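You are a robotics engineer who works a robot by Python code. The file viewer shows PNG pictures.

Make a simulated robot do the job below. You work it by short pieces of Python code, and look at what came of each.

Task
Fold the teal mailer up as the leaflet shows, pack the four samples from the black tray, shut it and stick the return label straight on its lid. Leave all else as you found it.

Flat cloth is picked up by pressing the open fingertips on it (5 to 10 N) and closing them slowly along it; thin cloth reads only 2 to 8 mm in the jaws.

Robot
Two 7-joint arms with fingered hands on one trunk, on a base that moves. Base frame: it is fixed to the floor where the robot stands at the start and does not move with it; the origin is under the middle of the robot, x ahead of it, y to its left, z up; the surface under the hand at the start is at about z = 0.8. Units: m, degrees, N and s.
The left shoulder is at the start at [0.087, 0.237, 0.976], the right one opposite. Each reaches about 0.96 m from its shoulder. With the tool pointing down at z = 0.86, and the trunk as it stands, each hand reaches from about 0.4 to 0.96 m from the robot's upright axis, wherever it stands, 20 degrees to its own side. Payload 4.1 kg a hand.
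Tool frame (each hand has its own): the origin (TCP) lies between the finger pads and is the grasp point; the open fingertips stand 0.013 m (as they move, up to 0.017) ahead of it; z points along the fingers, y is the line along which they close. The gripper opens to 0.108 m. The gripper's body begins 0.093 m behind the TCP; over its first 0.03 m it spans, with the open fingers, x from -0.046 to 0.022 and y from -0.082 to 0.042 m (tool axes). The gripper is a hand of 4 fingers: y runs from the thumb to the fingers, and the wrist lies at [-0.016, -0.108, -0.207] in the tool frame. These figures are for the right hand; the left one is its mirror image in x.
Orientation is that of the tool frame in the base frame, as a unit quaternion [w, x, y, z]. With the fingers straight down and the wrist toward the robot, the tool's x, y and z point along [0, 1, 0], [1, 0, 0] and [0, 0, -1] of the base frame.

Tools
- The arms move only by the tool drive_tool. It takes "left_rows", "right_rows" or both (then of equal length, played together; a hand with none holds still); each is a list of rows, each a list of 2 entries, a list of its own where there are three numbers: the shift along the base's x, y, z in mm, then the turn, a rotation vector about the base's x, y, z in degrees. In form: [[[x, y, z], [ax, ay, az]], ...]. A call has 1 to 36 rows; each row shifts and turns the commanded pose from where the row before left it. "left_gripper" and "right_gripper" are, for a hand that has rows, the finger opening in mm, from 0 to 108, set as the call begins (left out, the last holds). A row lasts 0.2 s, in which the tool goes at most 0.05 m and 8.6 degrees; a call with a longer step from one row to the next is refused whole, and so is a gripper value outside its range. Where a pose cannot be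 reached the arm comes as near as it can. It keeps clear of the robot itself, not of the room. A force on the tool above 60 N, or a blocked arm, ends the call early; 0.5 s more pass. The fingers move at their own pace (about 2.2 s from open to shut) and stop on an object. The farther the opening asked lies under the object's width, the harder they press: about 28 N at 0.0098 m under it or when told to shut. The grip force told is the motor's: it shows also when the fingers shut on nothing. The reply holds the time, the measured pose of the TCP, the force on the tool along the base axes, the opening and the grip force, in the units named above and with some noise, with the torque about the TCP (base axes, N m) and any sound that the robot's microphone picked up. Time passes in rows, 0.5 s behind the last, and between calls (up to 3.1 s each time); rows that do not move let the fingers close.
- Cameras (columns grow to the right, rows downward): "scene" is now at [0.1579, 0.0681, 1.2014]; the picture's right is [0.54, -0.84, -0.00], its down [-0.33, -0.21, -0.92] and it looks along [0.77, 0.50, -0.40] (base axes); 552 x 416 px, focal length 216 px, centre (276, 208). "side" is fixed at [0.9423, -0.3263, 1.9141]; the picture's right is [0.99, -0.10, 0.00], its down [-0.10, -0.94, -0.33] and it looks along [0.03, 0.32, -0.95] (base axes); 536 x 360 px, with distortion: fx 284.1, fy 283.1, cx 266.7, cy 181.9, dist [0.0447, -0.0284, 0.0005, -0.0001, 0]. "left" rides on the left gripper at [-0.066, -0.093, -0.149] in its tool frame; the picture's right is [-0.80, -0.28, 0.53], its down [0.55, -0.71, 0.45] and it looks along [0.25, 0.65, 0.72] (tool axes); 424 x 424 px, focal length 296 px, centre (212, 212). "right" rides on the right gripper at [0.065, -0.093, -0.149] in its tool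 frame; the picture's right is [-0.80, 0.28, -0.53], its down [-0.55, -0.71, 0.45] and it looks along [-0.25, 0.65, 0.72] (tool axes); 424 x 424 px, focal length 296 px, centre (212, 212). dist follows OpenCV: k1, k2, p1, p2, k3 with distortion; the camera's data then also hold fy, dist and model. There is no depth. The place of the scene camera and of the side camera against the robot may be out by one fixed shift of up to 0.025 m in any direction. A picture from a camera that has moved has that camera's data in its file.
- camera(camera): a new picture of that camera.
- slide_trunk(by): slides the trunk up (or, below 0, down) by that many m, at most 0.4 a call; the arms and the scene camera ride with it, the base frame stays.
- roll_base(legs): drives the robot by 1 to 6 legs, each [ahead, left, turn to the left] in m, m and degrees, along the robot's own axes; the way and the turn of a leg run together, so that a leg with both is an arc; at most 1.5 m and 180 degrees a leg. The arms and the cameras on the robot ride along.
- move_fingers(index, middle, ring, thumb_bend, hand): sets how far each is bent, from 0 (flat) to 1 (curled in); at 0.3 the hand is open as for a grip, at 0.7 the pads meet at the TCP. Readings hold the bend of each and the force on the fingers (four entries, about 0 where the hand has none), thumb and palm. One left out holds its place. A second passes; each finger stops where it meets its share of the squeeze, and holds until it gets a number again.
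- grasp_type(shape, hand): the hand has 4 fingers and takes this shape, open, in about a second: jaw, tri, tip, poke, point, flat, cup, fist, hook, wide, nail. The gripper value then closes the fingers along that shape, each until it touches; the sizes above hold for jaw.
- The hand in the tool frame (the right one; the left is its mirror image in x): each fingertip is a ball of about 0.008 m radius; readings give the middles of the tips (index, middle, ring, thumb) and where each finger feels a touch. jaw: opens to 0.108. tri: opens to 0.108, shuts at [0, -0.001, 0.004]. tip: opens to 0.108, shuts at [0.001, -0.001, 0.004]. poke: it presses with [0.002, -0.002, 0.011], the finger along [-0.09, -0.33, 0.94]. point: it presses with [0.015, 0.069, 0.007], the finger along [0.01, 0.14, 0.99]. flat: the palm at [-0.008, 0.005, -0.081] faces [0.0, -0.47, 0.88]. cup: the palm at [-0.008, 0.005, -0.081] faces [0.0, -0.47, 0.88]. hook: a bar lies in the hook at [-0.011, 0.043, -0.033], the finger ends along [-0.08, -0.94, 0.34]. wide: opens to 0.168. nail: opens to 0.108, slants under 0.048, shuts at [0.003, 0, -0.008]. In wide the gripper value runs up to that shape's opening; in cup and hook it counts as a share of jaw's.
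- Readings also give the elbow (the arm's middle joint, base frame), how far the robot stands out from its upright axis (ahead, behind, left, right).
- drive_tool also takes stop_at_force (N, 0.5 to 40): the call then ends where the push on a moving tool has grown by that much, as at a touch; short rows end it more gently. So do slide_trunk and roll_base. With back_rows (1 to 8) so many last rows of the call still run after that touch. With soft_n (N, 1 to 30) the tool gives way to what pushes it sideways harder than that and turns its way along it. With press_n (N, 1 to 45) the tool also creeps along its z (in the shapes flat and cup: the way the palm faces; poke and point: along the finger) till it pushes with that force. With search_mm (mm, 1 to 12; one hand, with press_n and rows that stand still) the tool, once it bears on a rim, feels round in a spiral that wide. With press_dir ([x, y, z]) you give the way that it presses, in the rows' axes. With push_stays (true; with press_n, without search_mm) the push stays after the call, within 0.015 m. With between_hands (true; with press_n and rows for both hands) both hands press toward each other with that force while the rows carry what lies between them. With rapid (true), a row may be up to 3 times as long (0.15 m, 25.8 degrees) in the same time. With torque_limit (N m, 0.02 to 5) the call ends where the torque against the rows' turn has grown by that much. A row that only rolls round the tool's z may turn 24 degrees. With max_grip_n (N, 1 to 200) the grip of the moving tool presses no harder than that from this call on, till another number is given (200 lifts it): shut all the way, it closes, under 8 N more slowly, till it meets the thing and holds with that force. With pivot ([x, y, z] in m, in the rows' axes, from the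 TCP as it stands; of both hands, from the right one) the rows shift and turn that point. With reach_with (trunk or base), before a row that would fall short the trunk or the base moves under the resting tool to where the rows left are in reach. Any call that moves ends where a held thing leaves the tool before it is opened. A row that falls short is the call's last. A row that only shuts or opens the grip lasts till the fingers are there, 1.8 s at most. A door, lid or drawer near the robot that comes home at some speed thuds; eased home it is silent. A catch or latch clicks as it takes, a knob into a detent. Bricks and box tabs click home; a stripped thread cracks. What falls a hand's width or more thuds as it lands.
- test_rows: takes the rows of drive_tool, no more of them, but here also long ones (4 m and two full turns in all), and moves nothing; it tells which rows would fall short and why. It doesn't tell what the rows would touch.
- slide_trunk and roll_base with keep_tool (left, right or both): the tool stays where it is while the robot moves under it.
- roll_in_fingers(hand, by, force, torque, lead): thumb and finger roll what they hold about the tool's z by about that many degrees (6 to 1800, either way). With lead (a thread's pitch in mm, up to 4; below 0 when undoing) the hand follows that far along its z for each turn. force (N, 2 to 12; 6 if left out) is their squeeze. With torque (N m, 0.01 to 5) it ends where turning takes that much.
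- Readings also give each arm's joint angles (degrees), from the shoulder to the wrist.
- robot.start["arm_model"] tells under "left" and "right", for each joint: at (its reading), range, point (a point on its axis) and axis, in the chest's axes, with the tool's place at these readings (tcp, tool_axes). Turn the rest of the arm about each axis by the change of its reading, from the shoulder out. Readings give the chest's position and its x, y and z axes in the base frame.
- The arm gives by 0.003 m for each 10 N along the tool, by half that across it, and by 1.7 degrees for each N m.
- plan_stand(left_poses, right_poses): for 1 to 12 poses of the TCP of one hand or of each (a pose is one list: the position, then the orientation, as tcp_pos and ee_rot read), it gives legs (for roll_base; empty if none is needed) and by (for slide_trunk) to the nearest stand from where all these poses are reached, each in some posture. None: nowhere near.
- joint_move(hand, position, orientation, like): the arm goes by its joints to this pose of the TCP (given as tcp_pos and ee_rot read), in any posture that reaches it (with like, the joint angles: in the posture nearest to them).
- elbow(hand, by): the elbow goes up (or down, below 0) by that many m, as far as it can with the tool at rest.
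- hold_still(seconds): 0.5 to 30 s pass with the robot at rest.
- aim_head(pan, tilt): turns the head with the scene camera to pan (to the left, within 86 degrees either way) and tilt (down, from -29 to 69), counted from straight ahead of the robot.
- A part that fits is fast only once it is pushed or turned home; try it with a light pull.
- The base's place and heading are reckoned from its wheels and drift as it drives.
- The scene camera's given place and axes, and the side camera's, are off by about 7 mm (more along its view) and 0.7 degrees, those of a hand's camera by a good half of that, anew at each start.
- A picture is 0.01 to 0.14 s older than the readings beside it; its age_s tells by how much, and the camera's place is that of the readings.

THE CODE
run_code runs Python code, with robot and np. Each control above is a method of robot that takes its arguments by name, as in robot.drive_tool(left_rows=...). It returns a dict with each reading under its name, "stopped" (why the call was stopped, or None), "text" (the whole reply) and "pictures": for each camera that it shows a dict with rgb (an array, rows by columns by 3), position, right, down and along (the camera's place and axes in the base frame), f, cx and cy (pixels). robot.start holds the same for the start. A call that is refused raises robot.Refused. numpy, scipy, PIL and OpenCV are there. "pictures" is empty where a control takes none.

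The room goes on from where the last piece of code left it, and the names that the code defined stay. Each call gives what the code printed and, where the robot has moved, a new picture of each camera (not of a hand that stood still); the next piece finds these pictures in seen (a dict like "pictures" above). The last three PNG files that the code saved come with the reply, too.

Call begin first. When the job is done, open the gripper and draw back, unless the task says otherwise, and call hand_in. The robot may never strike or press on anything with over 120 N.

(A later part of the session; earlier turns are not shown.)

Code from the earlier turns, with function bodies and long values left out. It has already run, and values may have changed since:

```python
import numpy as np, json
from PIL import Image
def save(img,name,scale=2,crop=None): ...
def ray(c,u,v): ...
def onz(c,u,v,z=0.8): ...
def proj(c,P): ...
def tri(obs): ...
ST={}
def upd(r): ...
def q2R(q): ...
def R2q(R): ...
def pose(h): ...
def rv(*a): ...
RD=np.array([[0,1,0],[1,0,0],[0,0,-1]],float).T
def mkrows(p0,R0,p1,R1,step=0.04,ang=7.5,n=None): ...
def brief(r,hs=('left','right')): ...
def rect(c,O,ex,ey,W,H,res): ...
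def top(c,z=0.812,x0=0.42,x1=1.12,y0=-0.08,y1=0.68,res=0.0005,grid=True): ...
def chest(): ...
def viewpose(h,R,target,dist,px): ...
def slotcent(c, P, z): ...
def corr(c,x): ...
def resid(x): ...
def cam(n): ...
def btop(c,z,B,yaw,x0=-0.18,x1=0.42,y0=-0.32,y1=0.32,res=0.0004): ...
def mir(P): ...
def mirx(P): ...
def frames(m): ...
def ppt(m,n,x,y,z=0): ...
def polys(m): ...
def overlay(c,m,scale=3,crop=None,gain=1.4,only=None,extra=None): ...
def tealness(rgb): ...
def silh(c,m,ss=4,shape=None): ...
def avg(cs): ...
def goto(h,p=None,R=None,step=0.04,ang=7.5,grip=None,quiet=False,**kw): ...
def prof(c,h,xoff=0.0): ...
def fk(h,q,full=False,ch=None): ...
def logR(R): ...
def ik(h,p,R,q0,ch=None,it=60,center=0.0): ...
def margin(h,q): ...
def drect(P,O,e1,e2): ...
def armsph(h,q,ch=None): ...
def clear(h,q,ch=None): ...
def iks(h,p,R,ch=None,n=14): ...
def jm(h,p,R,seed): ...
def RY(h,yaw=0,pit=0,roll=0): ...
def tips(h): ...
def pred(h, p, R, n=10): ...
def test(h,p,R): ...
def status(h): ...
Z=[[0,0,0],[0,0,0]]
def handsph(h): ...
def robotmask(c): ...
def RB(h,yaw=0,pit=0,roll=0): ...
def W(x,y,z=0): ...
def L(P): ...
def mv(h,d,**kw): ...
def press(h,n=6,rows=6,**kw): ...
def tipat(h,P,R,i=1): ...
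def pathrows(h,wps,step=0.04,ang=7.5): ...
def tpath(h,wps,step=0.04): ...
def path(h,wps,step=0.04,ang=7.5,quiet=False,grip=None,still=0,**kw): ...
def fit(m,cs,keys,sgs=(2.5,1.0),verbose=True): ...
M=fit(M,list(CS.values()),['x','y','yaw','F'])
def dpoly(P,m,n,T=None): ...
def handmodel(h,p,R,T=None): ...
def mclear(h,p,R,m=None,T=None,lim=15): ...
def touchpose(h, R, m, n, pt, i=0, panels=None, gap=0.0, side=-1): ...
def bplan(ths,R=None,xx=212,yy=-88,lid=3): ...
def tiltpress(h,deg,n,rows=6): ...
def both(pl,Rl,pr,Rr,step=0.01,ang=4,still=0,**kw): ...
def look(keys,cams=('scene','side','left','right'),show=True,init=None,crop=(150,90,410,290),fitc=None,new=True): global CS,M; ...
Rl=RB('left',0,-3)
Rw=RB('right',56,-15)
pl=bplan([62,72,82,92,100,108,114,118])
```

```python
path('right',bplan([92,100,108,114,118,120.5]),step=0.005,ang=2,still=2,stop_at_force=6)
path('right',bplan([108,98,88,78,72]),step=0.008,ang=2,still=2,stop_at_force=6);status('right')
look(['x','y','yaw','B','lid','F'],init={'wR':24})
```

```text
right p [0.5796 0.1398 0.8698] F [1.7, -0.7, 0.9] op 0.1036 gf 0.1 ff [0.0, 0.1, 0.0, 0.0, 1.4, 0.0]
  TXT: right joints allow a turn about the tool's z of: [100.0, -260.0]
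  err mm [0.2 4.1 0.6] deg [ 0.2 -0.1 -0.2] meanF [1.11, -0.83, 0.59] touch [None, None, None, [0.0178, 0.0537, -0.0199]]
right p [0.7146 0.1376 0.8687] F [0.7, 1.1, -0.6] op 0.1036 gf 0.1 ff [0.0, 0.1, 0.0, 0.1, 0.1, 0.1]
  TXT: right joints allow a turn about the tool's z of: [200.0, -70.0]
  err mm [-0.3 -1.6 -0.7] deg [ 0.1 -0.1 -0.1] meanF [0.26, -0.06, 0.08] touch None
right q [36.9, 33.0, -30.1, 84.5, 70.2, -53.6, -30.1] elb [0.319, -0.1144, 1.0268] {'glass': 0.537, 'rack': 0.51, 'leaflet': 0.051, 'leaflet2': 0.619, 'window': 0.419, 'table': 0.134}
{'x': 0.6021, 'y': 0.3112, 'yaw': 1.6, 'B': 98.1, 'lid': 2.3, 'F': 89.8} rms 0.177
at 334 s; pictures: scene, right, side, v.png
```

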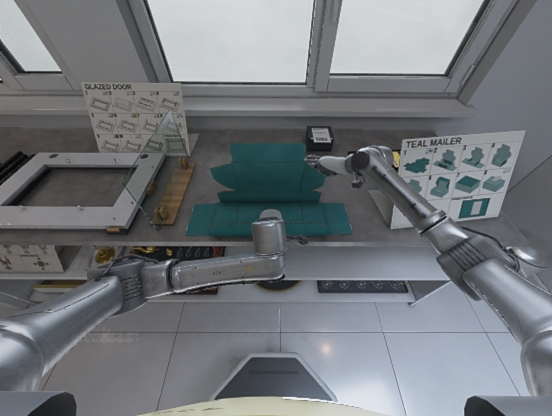

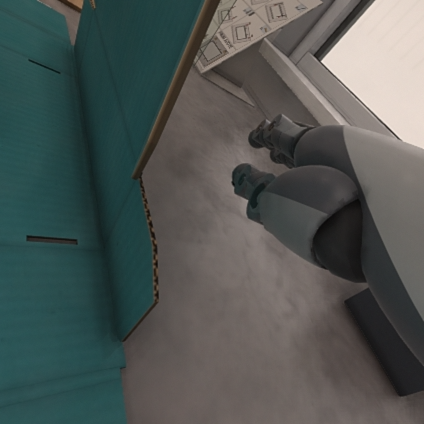

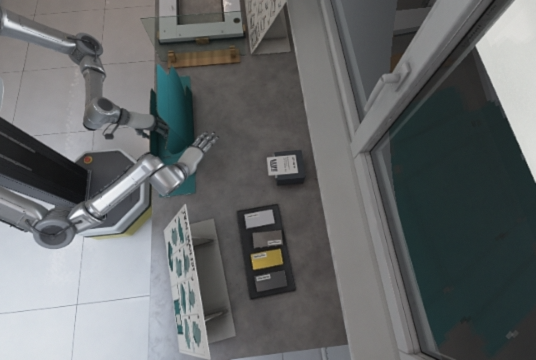

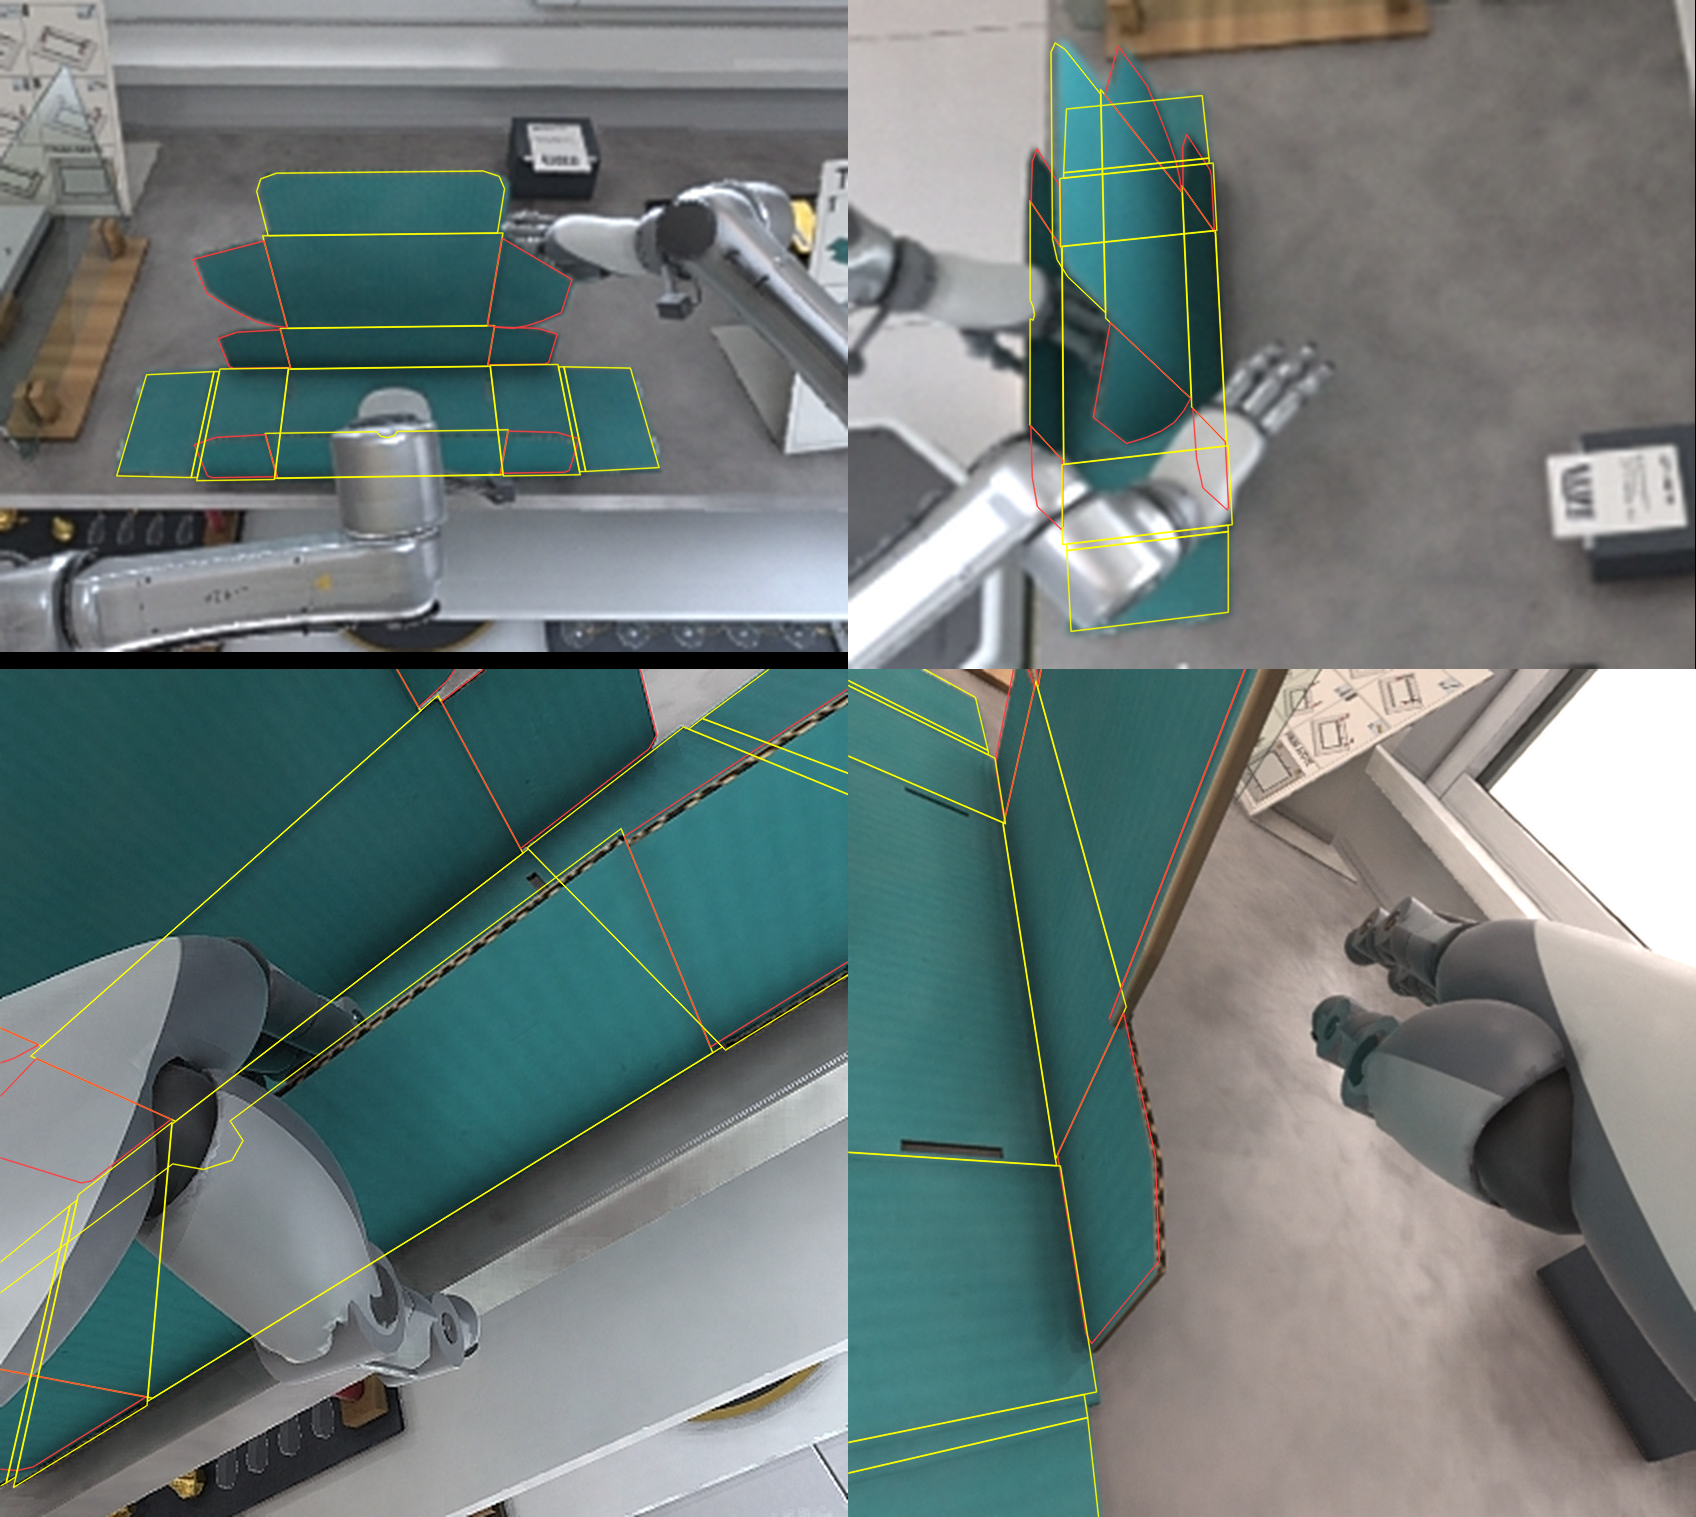

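```python
p,R=pose('right');d=R[:,1]*[1,1,0];d/=np.linalg.norm(d)
def fplan(ths,R):
    return [(touchpose('right',R,dict(M,B=th,lid=0,wR=24),'lid',(225,-62),1,['lid'],side=1),R) for th in ths]
f0=fplan([108],Rw)[0][0]
wps=[(p-d*0.145,R),(f0-d*0.13,Rw),(f0,Rw)]
for a,b in zip([(p,R)]+wps[:-1],wps):print([mclear('right',a[0]+(b[0]-a[0])*u,R,lim=10) for u in(0.25,0.5,0.75,1)])
if tpath('right',wps+fplan([84],Rw)):
    path('right',wps,step=0.015,stop_at_force=3)
    path('right',fplan([98,90,84],Rw),step=0.004,still=4)
    look(['B','lid'],init={'B':84},show=False)
    path('right',fplan([90,100,108],Rw),step=0.003,still=3)
    look(['B','lid'],init={'B':92})
```

```text
[{}, {}, {}, {}]
[{}, {}, {}, {}]
[{}, {}, {}, {}]
right pred q [ 26.  36. -30. 111.  57. -58. -12.] err 0.0 margin 15 {'leaflet': 0.033, 'table': 0.13}
    every row is in reach
right p [0.5456 0.1669 0.8882] F [-0.4, 0.0, -0.1] op 0.1036 gf 0.2 ff [0.1, 0.0, 0.0, 0.0, 0.1, 0.0]
  TXT: right joints allow a turn about the tool's z of: [90.0, -260.0]
  err mm [-0.5 -0.1  2. ] deg [-0.4  0.4 -0.1] meanF None touch None
right p [0.6072 0.1692 0.9002] F [-0.5, 0.1, 0.1] op 0.1036 gf 0.2 ff [0.1, 0.1, 0.2, 0.1, 0.0, 0.1]
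  TXT: right joints allow a turn about the tool's z of: [100.0, -190.0]
  err mm [ 0.   0.6 -1.6] deg [ 0.2 -0.2 -0.2] meanF [-0.24, 0.01, 0.21] touch None
{'B': 79.9, 'lid': 5.8} rms 0.205
right p [0.5457 0.1644 0.8891] F [0.6, 1.1, 0.2] op 0.1036 gf 0.1 ff [0.0, 0.0, 0.0, 0.1, 0.0, 0.0]
  TXT: right joints allow a turn about the tool's z of: [100.0, -260.0]
  err mm [-0.4 -2.6  2.9] deg [ 0.1 -0.1  0.4] meanF [-0.07, -0.31, -0.48] touch None
{'B': 79.4, 'lid': 6.6} rms 0.18
at 362 s; pictures: scene, right, side, v.png
```

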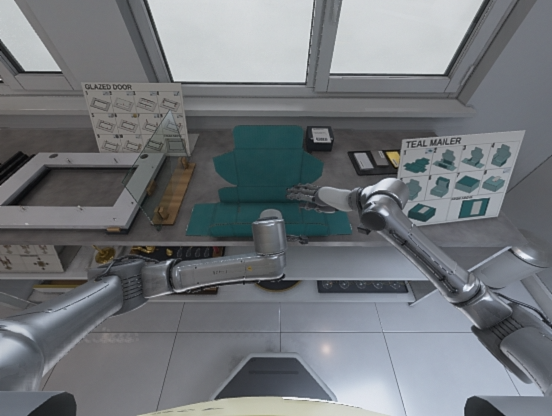

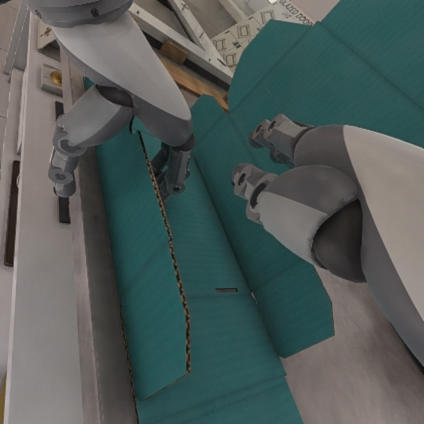

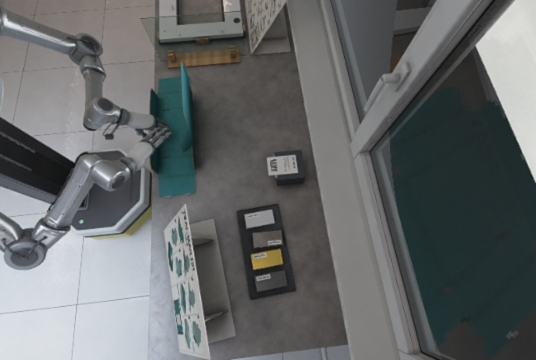

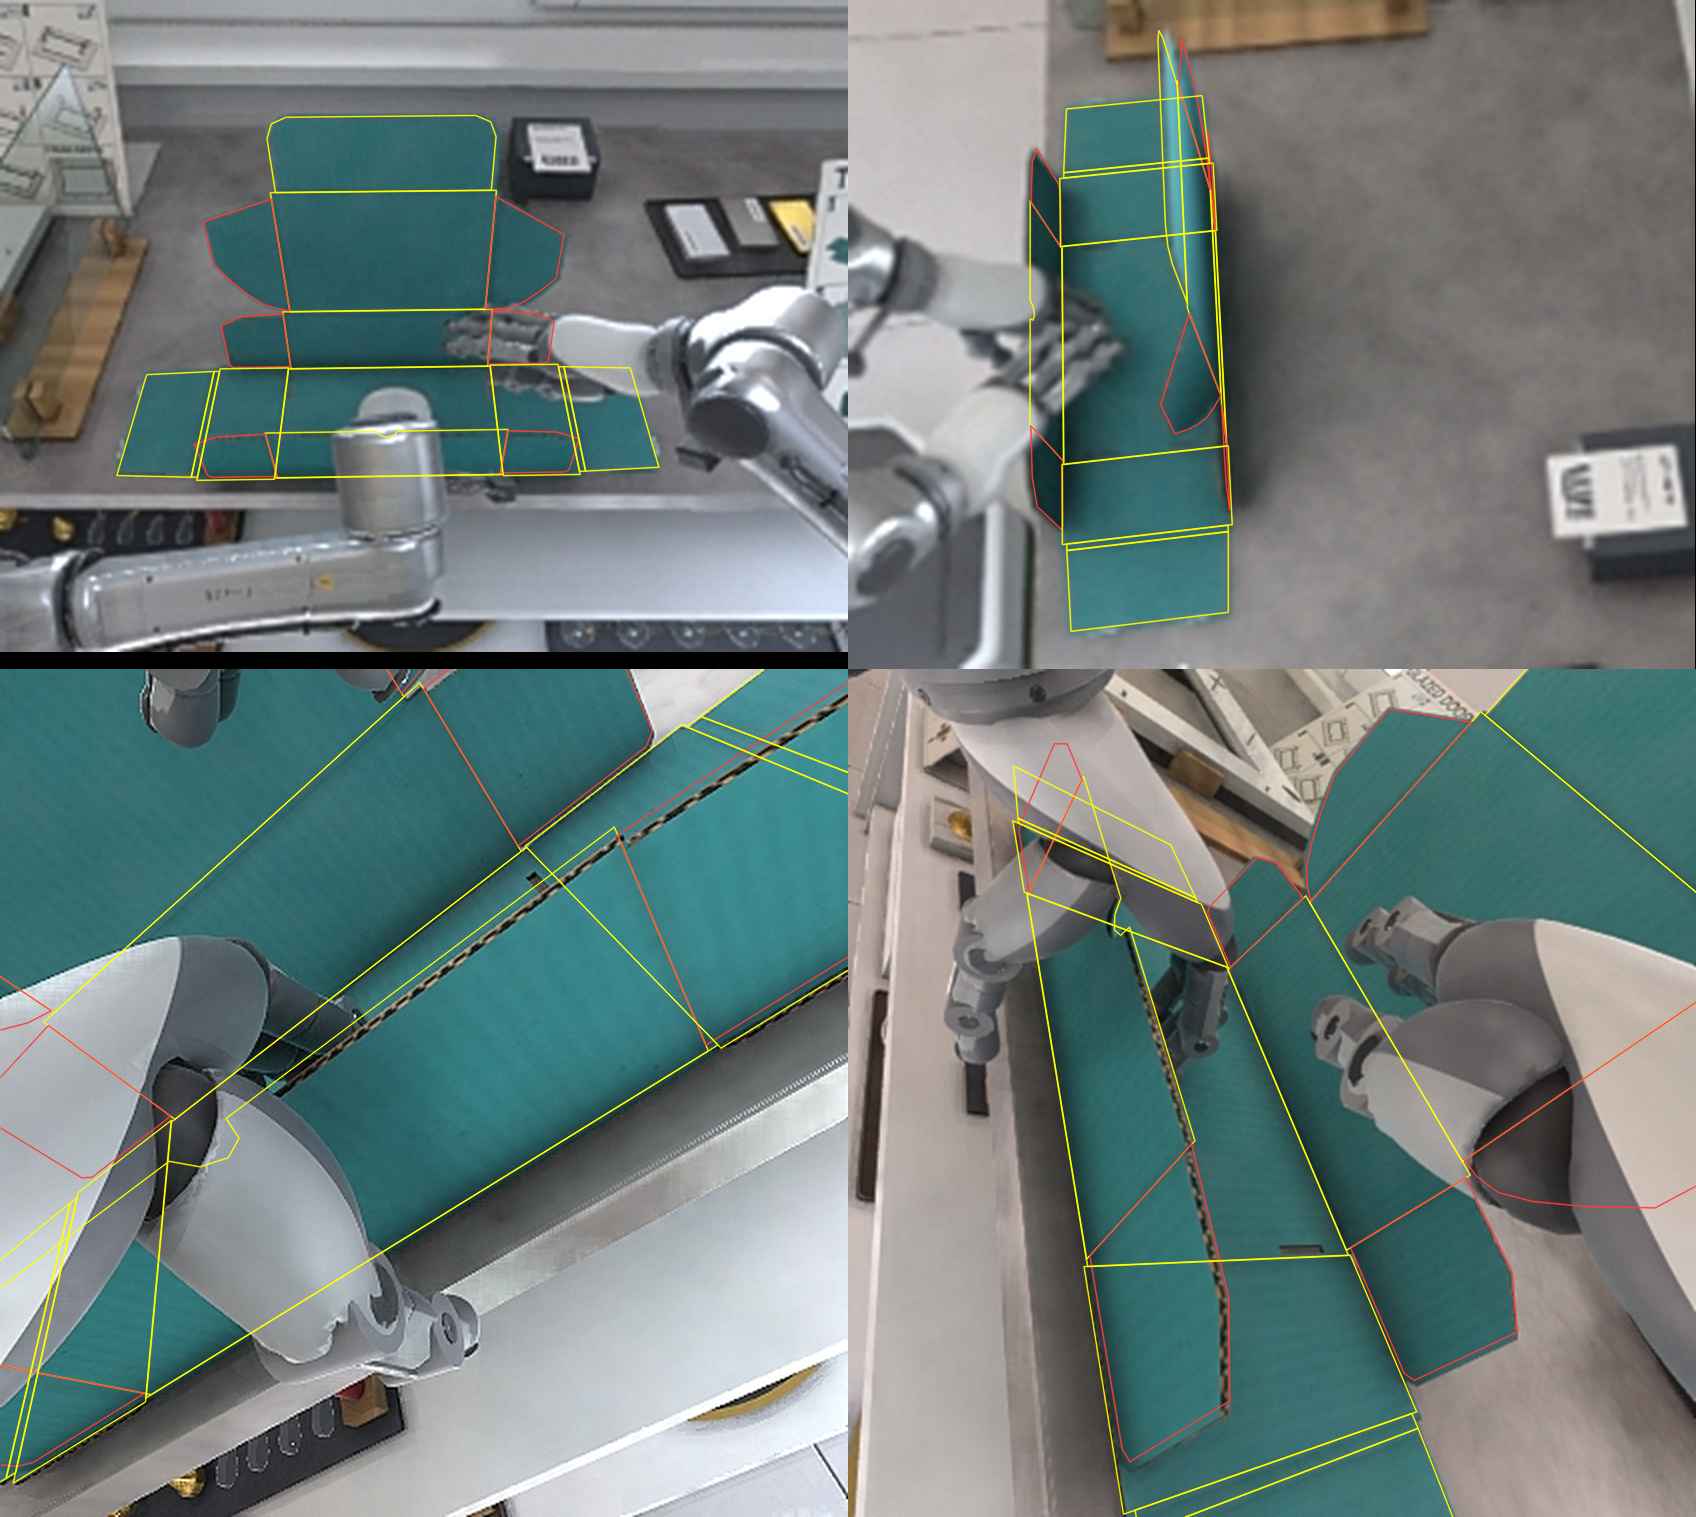

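```python
look(['B','lid','wR'],init={'B':81,'lid':3},show=False,fitc=('scene','side','left'))
Rw=RB('right',45,-15)
pl=[(touchpose('right',Rw,dict(M,wR=a),'wR',(245,-168),1,['wR'],side=1),Rw) for a in(50,25,10,-5,-15)]
print([mclear('right',*pl[0],lim=15)])
if tpath('right',pl):
    path('right',pl[:1],step=0.015,stop_at_force=3)
    path('right',pl[1:],step=0.004,still=5)
    look(['B','lid','wR'],init={'wR':10,'B':76},show=False)
    path('right',pl[::-1][1:],step=0.006,still=2)
    look(['B','lid','wR'])
```

```text
{'B': 79.5, 'lid': 6.4, 'wR': 26.3} rms 0.172
[{}]
right pred q [ 22.  41. -22. 110.  57. -58.  -8.] err 0.0002 margin 20 {'leaflet': 0.109}
    every row is in reach
right p [0.5564 0.1228 0.9218] F [-0.6, -0.3, -0.6] op 0.1036 gf 0.1 ff [0.1, 0.0, 0.0, 0.1, 0.0, 0.0]
  TXT: right joints allow a turn about the tool's z of: [110.0, -270.0]
  err mm [ 0.8  0.7 -1.8] deg [-0.1 -0.3 -0.1] meanF None touch None
right p [0.6278 0.0767 0.9181] F [-0.8, 0.1, 0.2] op 0.1036 gf 0.1 ff [0.1, 0.4, 0.0, 0.0, 0.1, 0.1]
  TXT: right joints allow a turn about the tool's z of: [140.0, -190.0]
  err mm [-0.8 -0.7 -0.3] deg [-0.2  0.3  0. ] meanF [-0.56, 0.09, -0.15] touch [None, [-0.0174, 0.121, -0.0191], None, None]
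{'B': 68.9, 'lid': 3.8, 'wR': 0.3} rms 0.197
right p [0.5538 0.1228 0.9228] F [-0.3, -0.3, -0.3] op 0.1036 gf 0.0 ff [0.0, 0.0, 0.0, 0.1, 0.0, 0.0]
  TXT: right joints allow a turn about the tool's z of: [110.0, -270.0]
  err mm [-1.8  0.7 -0.8] deg [ 0.  -0.2 -0.2] meanF [-0.16, 0.1, -0.2] touch None
{'B': 74.1, 'lid': 8.6, 'wR': -11.7} rms 0.173
at 375 s; pictures: scene, right, side, v.png
```

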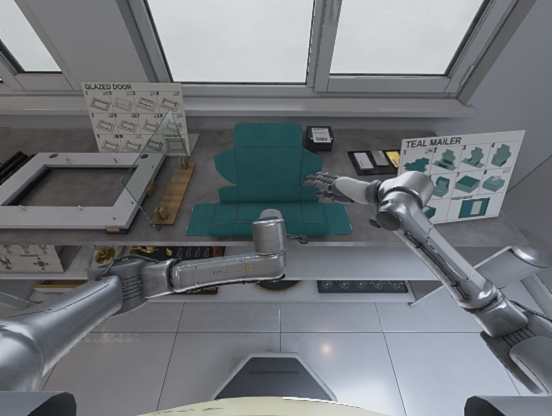

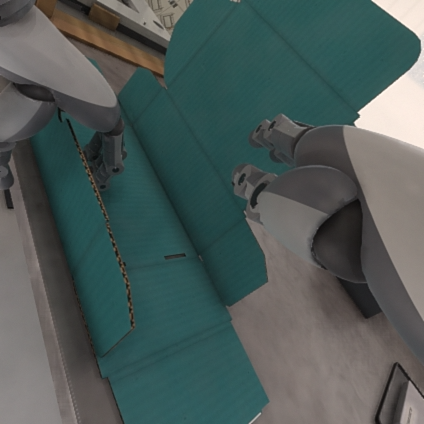

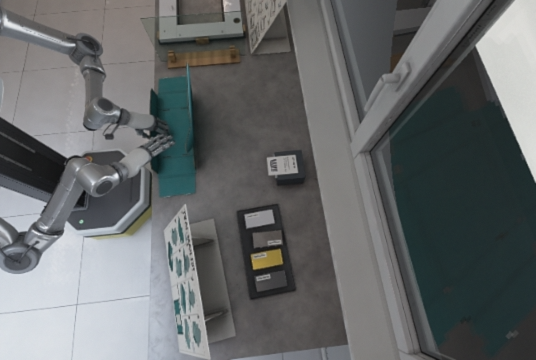

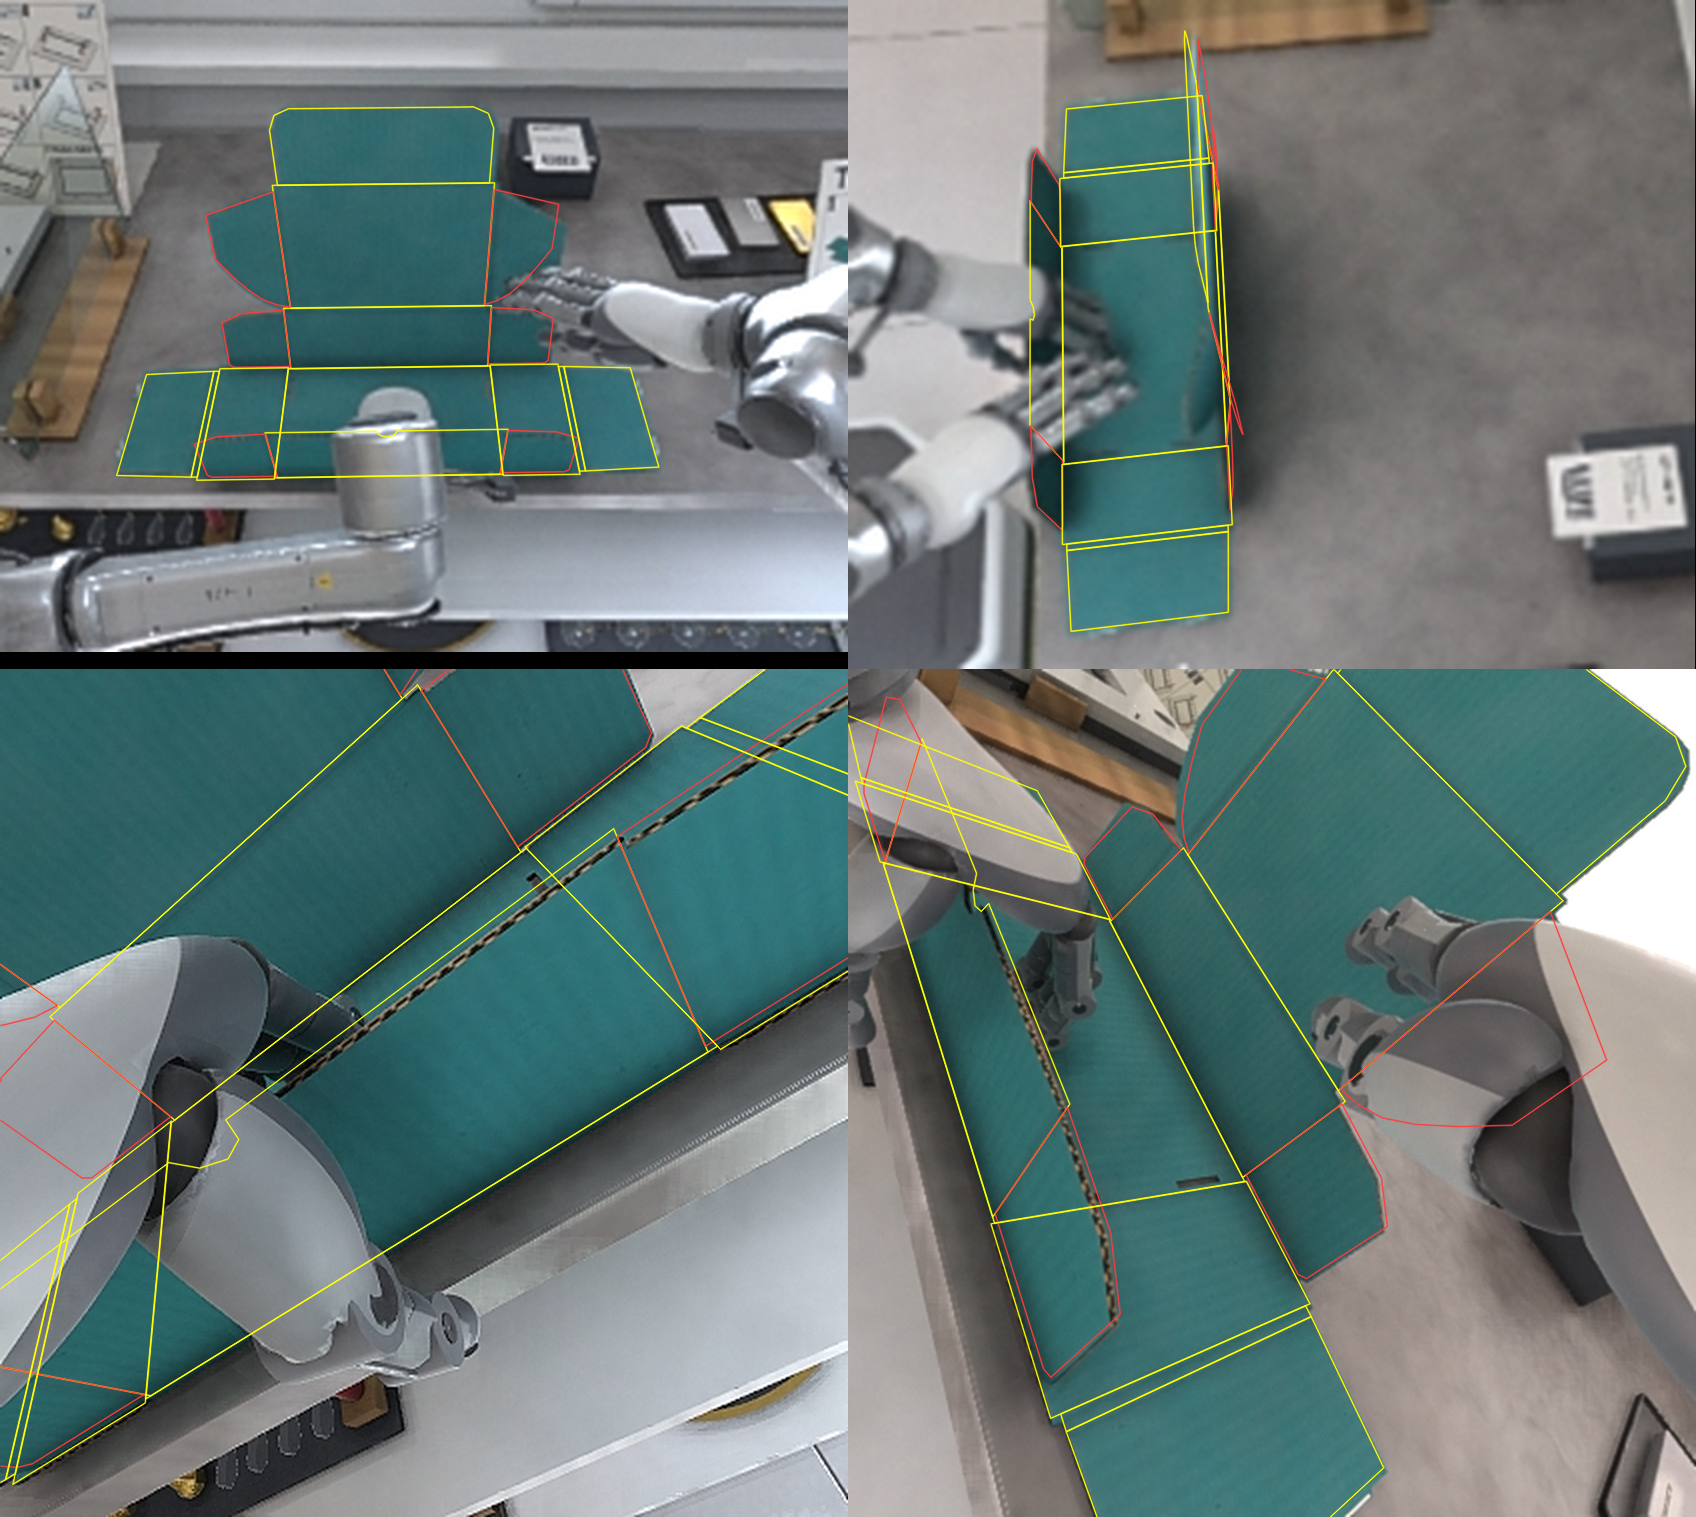

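```python
M.update(wR=26,B=76,lid=5)
def pinchpose(m,n,pt,sgn=1,zdir=(-1,0,0),twist=0):
    # tool z along zdir (panel coords), tool y along the panel's outer normal (sgn=1) or inner normal (-1)
    Rn,t=frames(m)[n];z=Rn@np.array(zdir,float);z/=np.linalg.norm(z);y=-sgn*Rn[:,2];x=np.cross(y,z)
    R=np.array([x,y,z]).T@rv(0,0,twist);return Rn@np.array([pt[0],pt[1],0])/1000+t+R[:,1]*0.002,R
p,R=pose('right');path('right',[(p+[-0.04,-0.02,0.06],R)],quiet=True)
upd(robot.grasp_type(shape='jaw',hand='right'))
pp,Rp=pinchpose(M,'wR',(248,-150),twist=-4)
print(pp,np.degrees(logR(Rp@RD.T)))
T45=np.array([[0.0097,0.0303,0.0056],[-0.0109,0.0302,0.0039],[-0.0273,0.0315,-0.0003],[-0.0032,-0.0314,0.0029]])
wps=[(pp-Rp[:,2]*0.09+[-0.06,-0.03,0],RY('right',0)),(pp-Rp[:,2]*0.07,Rp),(pp,Rp,0.008)]
print([mclear('right',*w[:2],T=T45,lim=25) for w in wps])
tw=[pinchpose(dict(M,wR=a),'wR',(248,-150),twist=-4) for a in(15,5,-5,-18)]
if tpath('right',wps+tw):
    path('right',wps[:2],grip=45);look(['B','lid'],show=True)
```

```text
[0.7006 0.1671 0.9723] [ -1.8472   8.8573 -20.3974]
[{}, {}, {'T': ('pa', 21), 'wR': ('Tt', 20)}]
right pred q [ 52.  25. -33.  83.  43. -83.  22.] err 0.0001 margin 5 {}
    every row is in reach
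right p [0.7106 0.1673 1.0419] F [-0.4, 0.0, 0.4] op 0.0467 gf 0.0 ff [0.1, 0.1, 0.1, 0.0, 0.0, 0.0]
  TXT: right joints allow a turn about the tool's z of: [10.0, -130.0]
  err mm [-0.9 -0.1  0.5] deg [ 0.3 -0.  -0. ] meanF None touch None
{'B': 78.7, 'lid': 2.7} rms 0.184
at 380 s; pictures: scene, right, side, v.png
```

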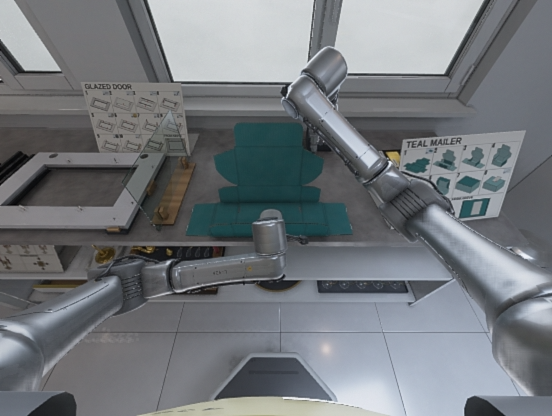

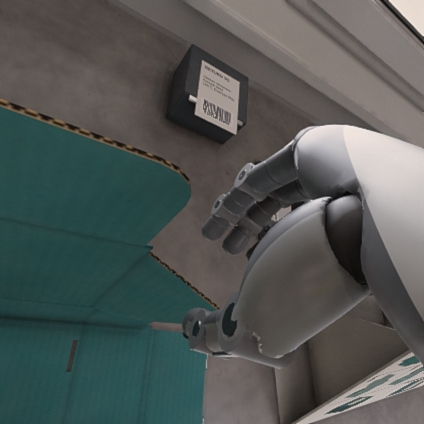

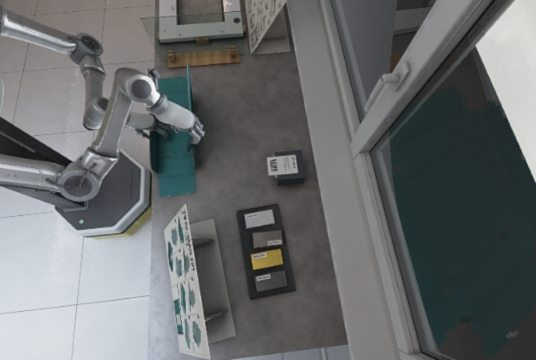

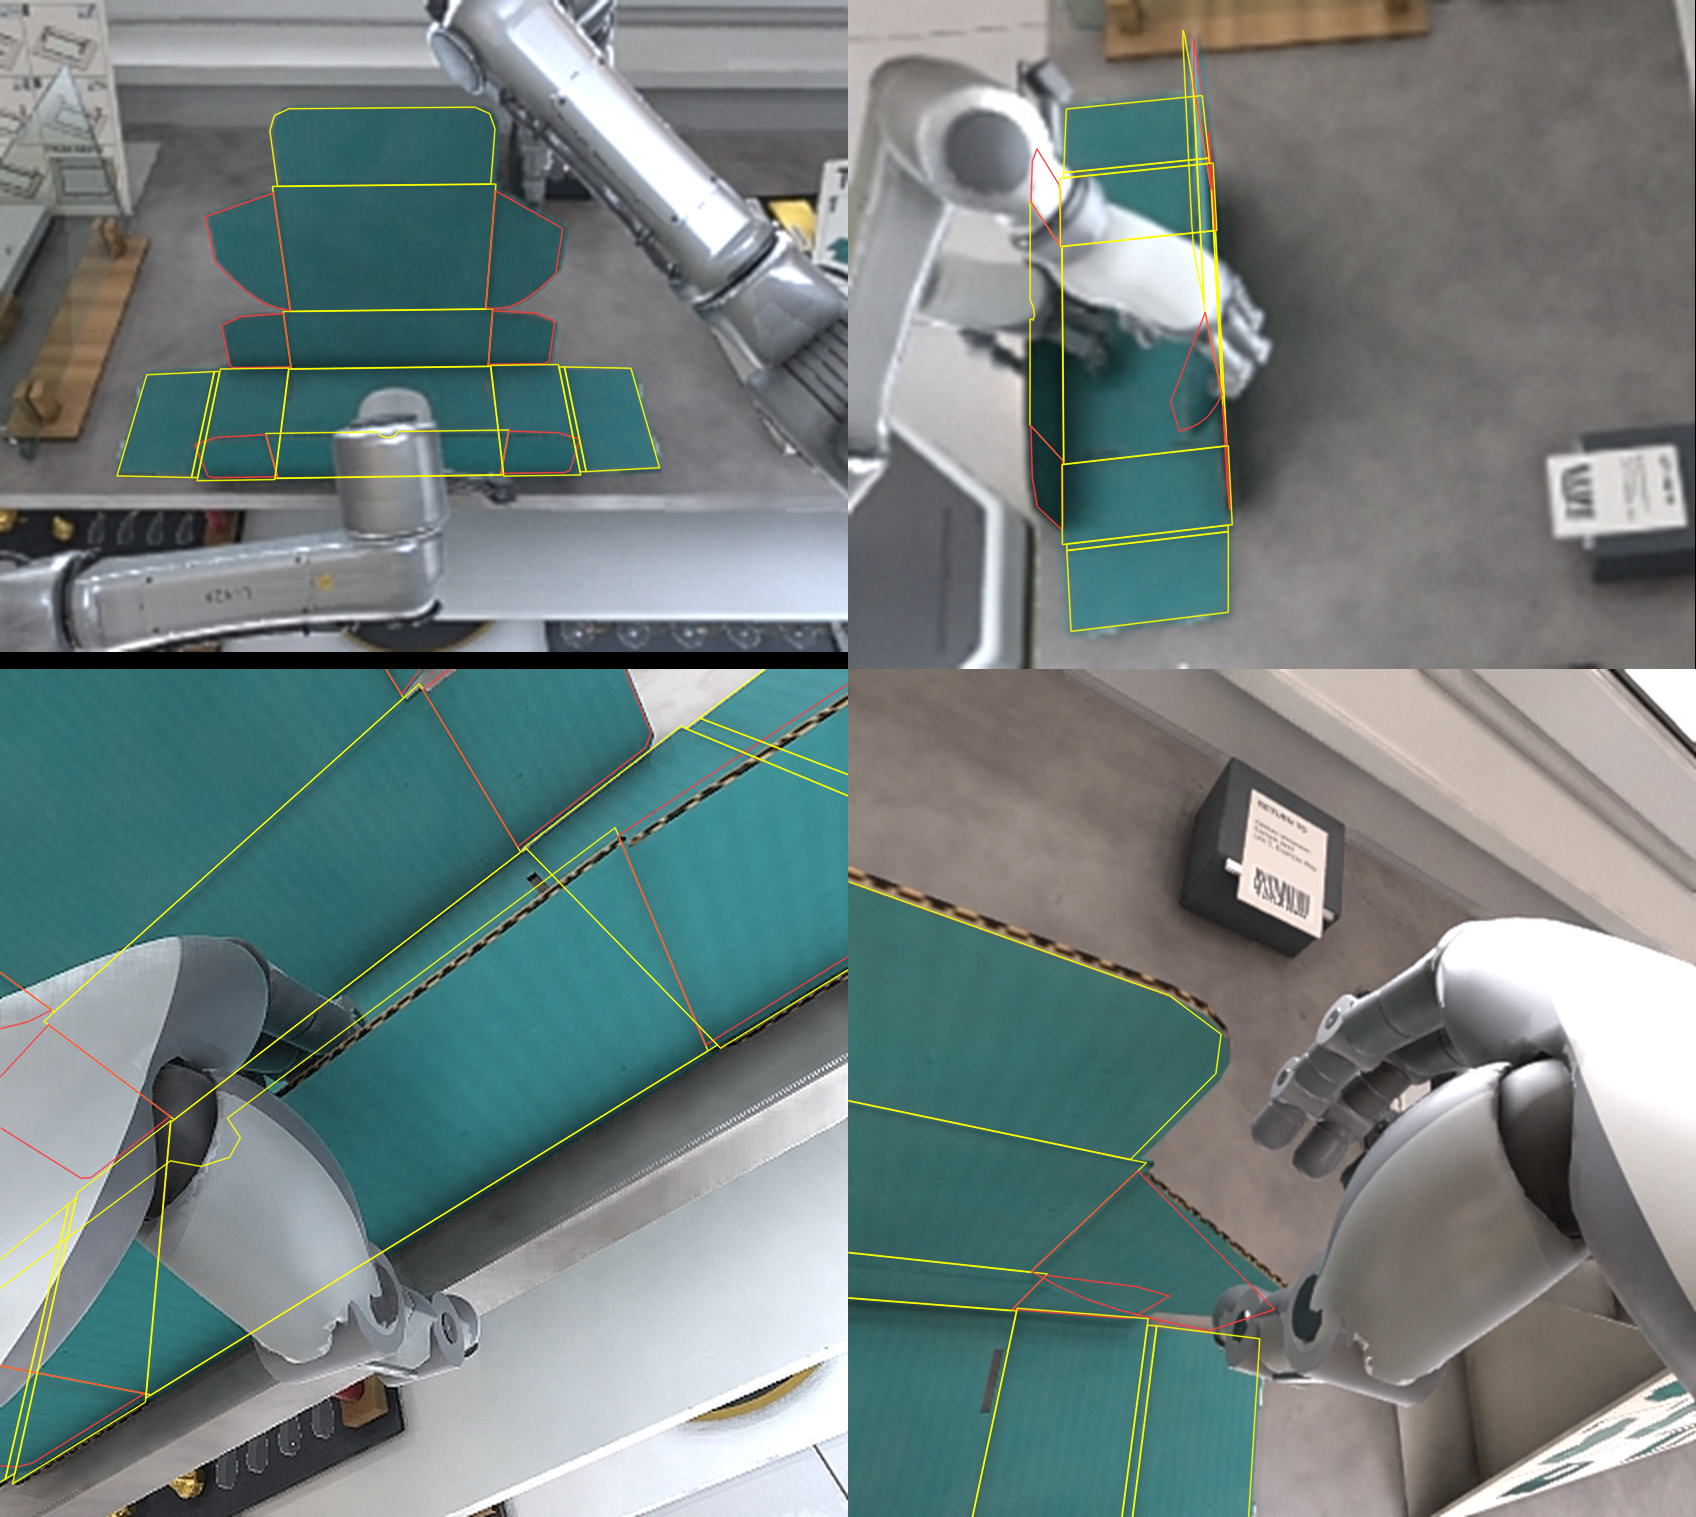

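```python
M['wR']=20
path('right',[pinchpose(M,'wR',(248,-150),twist=-4)],step=0.008,stop_at_force=3,quiet=True)
r=upd(robot.drive_tool(right_rows=[Z]*8,right_gripper=0,max_grip_n=25));brief(r,('right',))
tw=[pinchpose(dict(M,wR=a,B=b,lid=2),'wR',(248,-150),twist=-4) for a,b in((10,80),(0,82),(-10,84),(-20,86))]
path('right',tw,step=0.005,ang=2.5,still=4)
print(ST['right_torque'])
look(['B','lid','wR'],init={'wR':-12,'B':86,'lid':2},show=False)
path('right',[pinchpose(dict(M,wR=-5,B=86,lid=2),'wR',(248,-150),twist=-4)],step=0.005,ang=2.5,quiet=True)
r=upd(robot.drive_tool(right_rows=[Z]*6,right_gripper=45))
p,R=pose('right');path('right',[(p-R[:,2]*0.08,R)],step=0.015)
look(['B','lid','wR'],init={'wR':0})
```

```text
right p [0.7024 0.1655 0.9726] F [-0.6, 1.6, 0.6] op 0.0 gf 24.7 ff [13.5, 5.8, 2.7, 0.0, 22.6, 0.0]
  TXT: right joints allow a turn about the tool's z of: [30.0, -130.0]
right p [0.7056 0.1665 0.9732] F [-1.4, 0.8, -1.7] op 0.0 gf 25.3 ff [14.6, 5.1, 1.9, 0.1, 21.6, 0.1]
  TXT: right joints allow a turn about the tool's z of: [140.0, -100.0]
  err mm [-1.4 -0.7  0.7] deg [-0.2 -0.1 -0.3] meanF [-0.28, 1.15, -0.23] touch [[0.0092, -0.0011, 0.0041], [-0.0076, -0.0031, 0.0039], [-0.0257, -0.007, -0.0015], [-0.0001, -0.0059, 0.0026]]
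[0.05, -0.04, -0.1]
{'B': 88.4, 'lid': -1.7, 'wR': -14.6} rms 0.181
right p [0.701  0.1641 1.0515] F [-0.5, -0.2, -0.4] op 0.046 gf 0.1 ff [0.1, 0.0, 0.1, 0.1, 0.0, 0.0]
  TXT: right joints allow a turn about the tool's z of: [40.0, -130.0]
  err mm [ 1.3 -1.3 -0.3] deg [0. 0. 0.] meanF None touch None
{'B': 87.7, 'lid': -0.7, 'wR': -2.4} rms 0.169
at 399 s; pictures: scene, right, side, v.png
```

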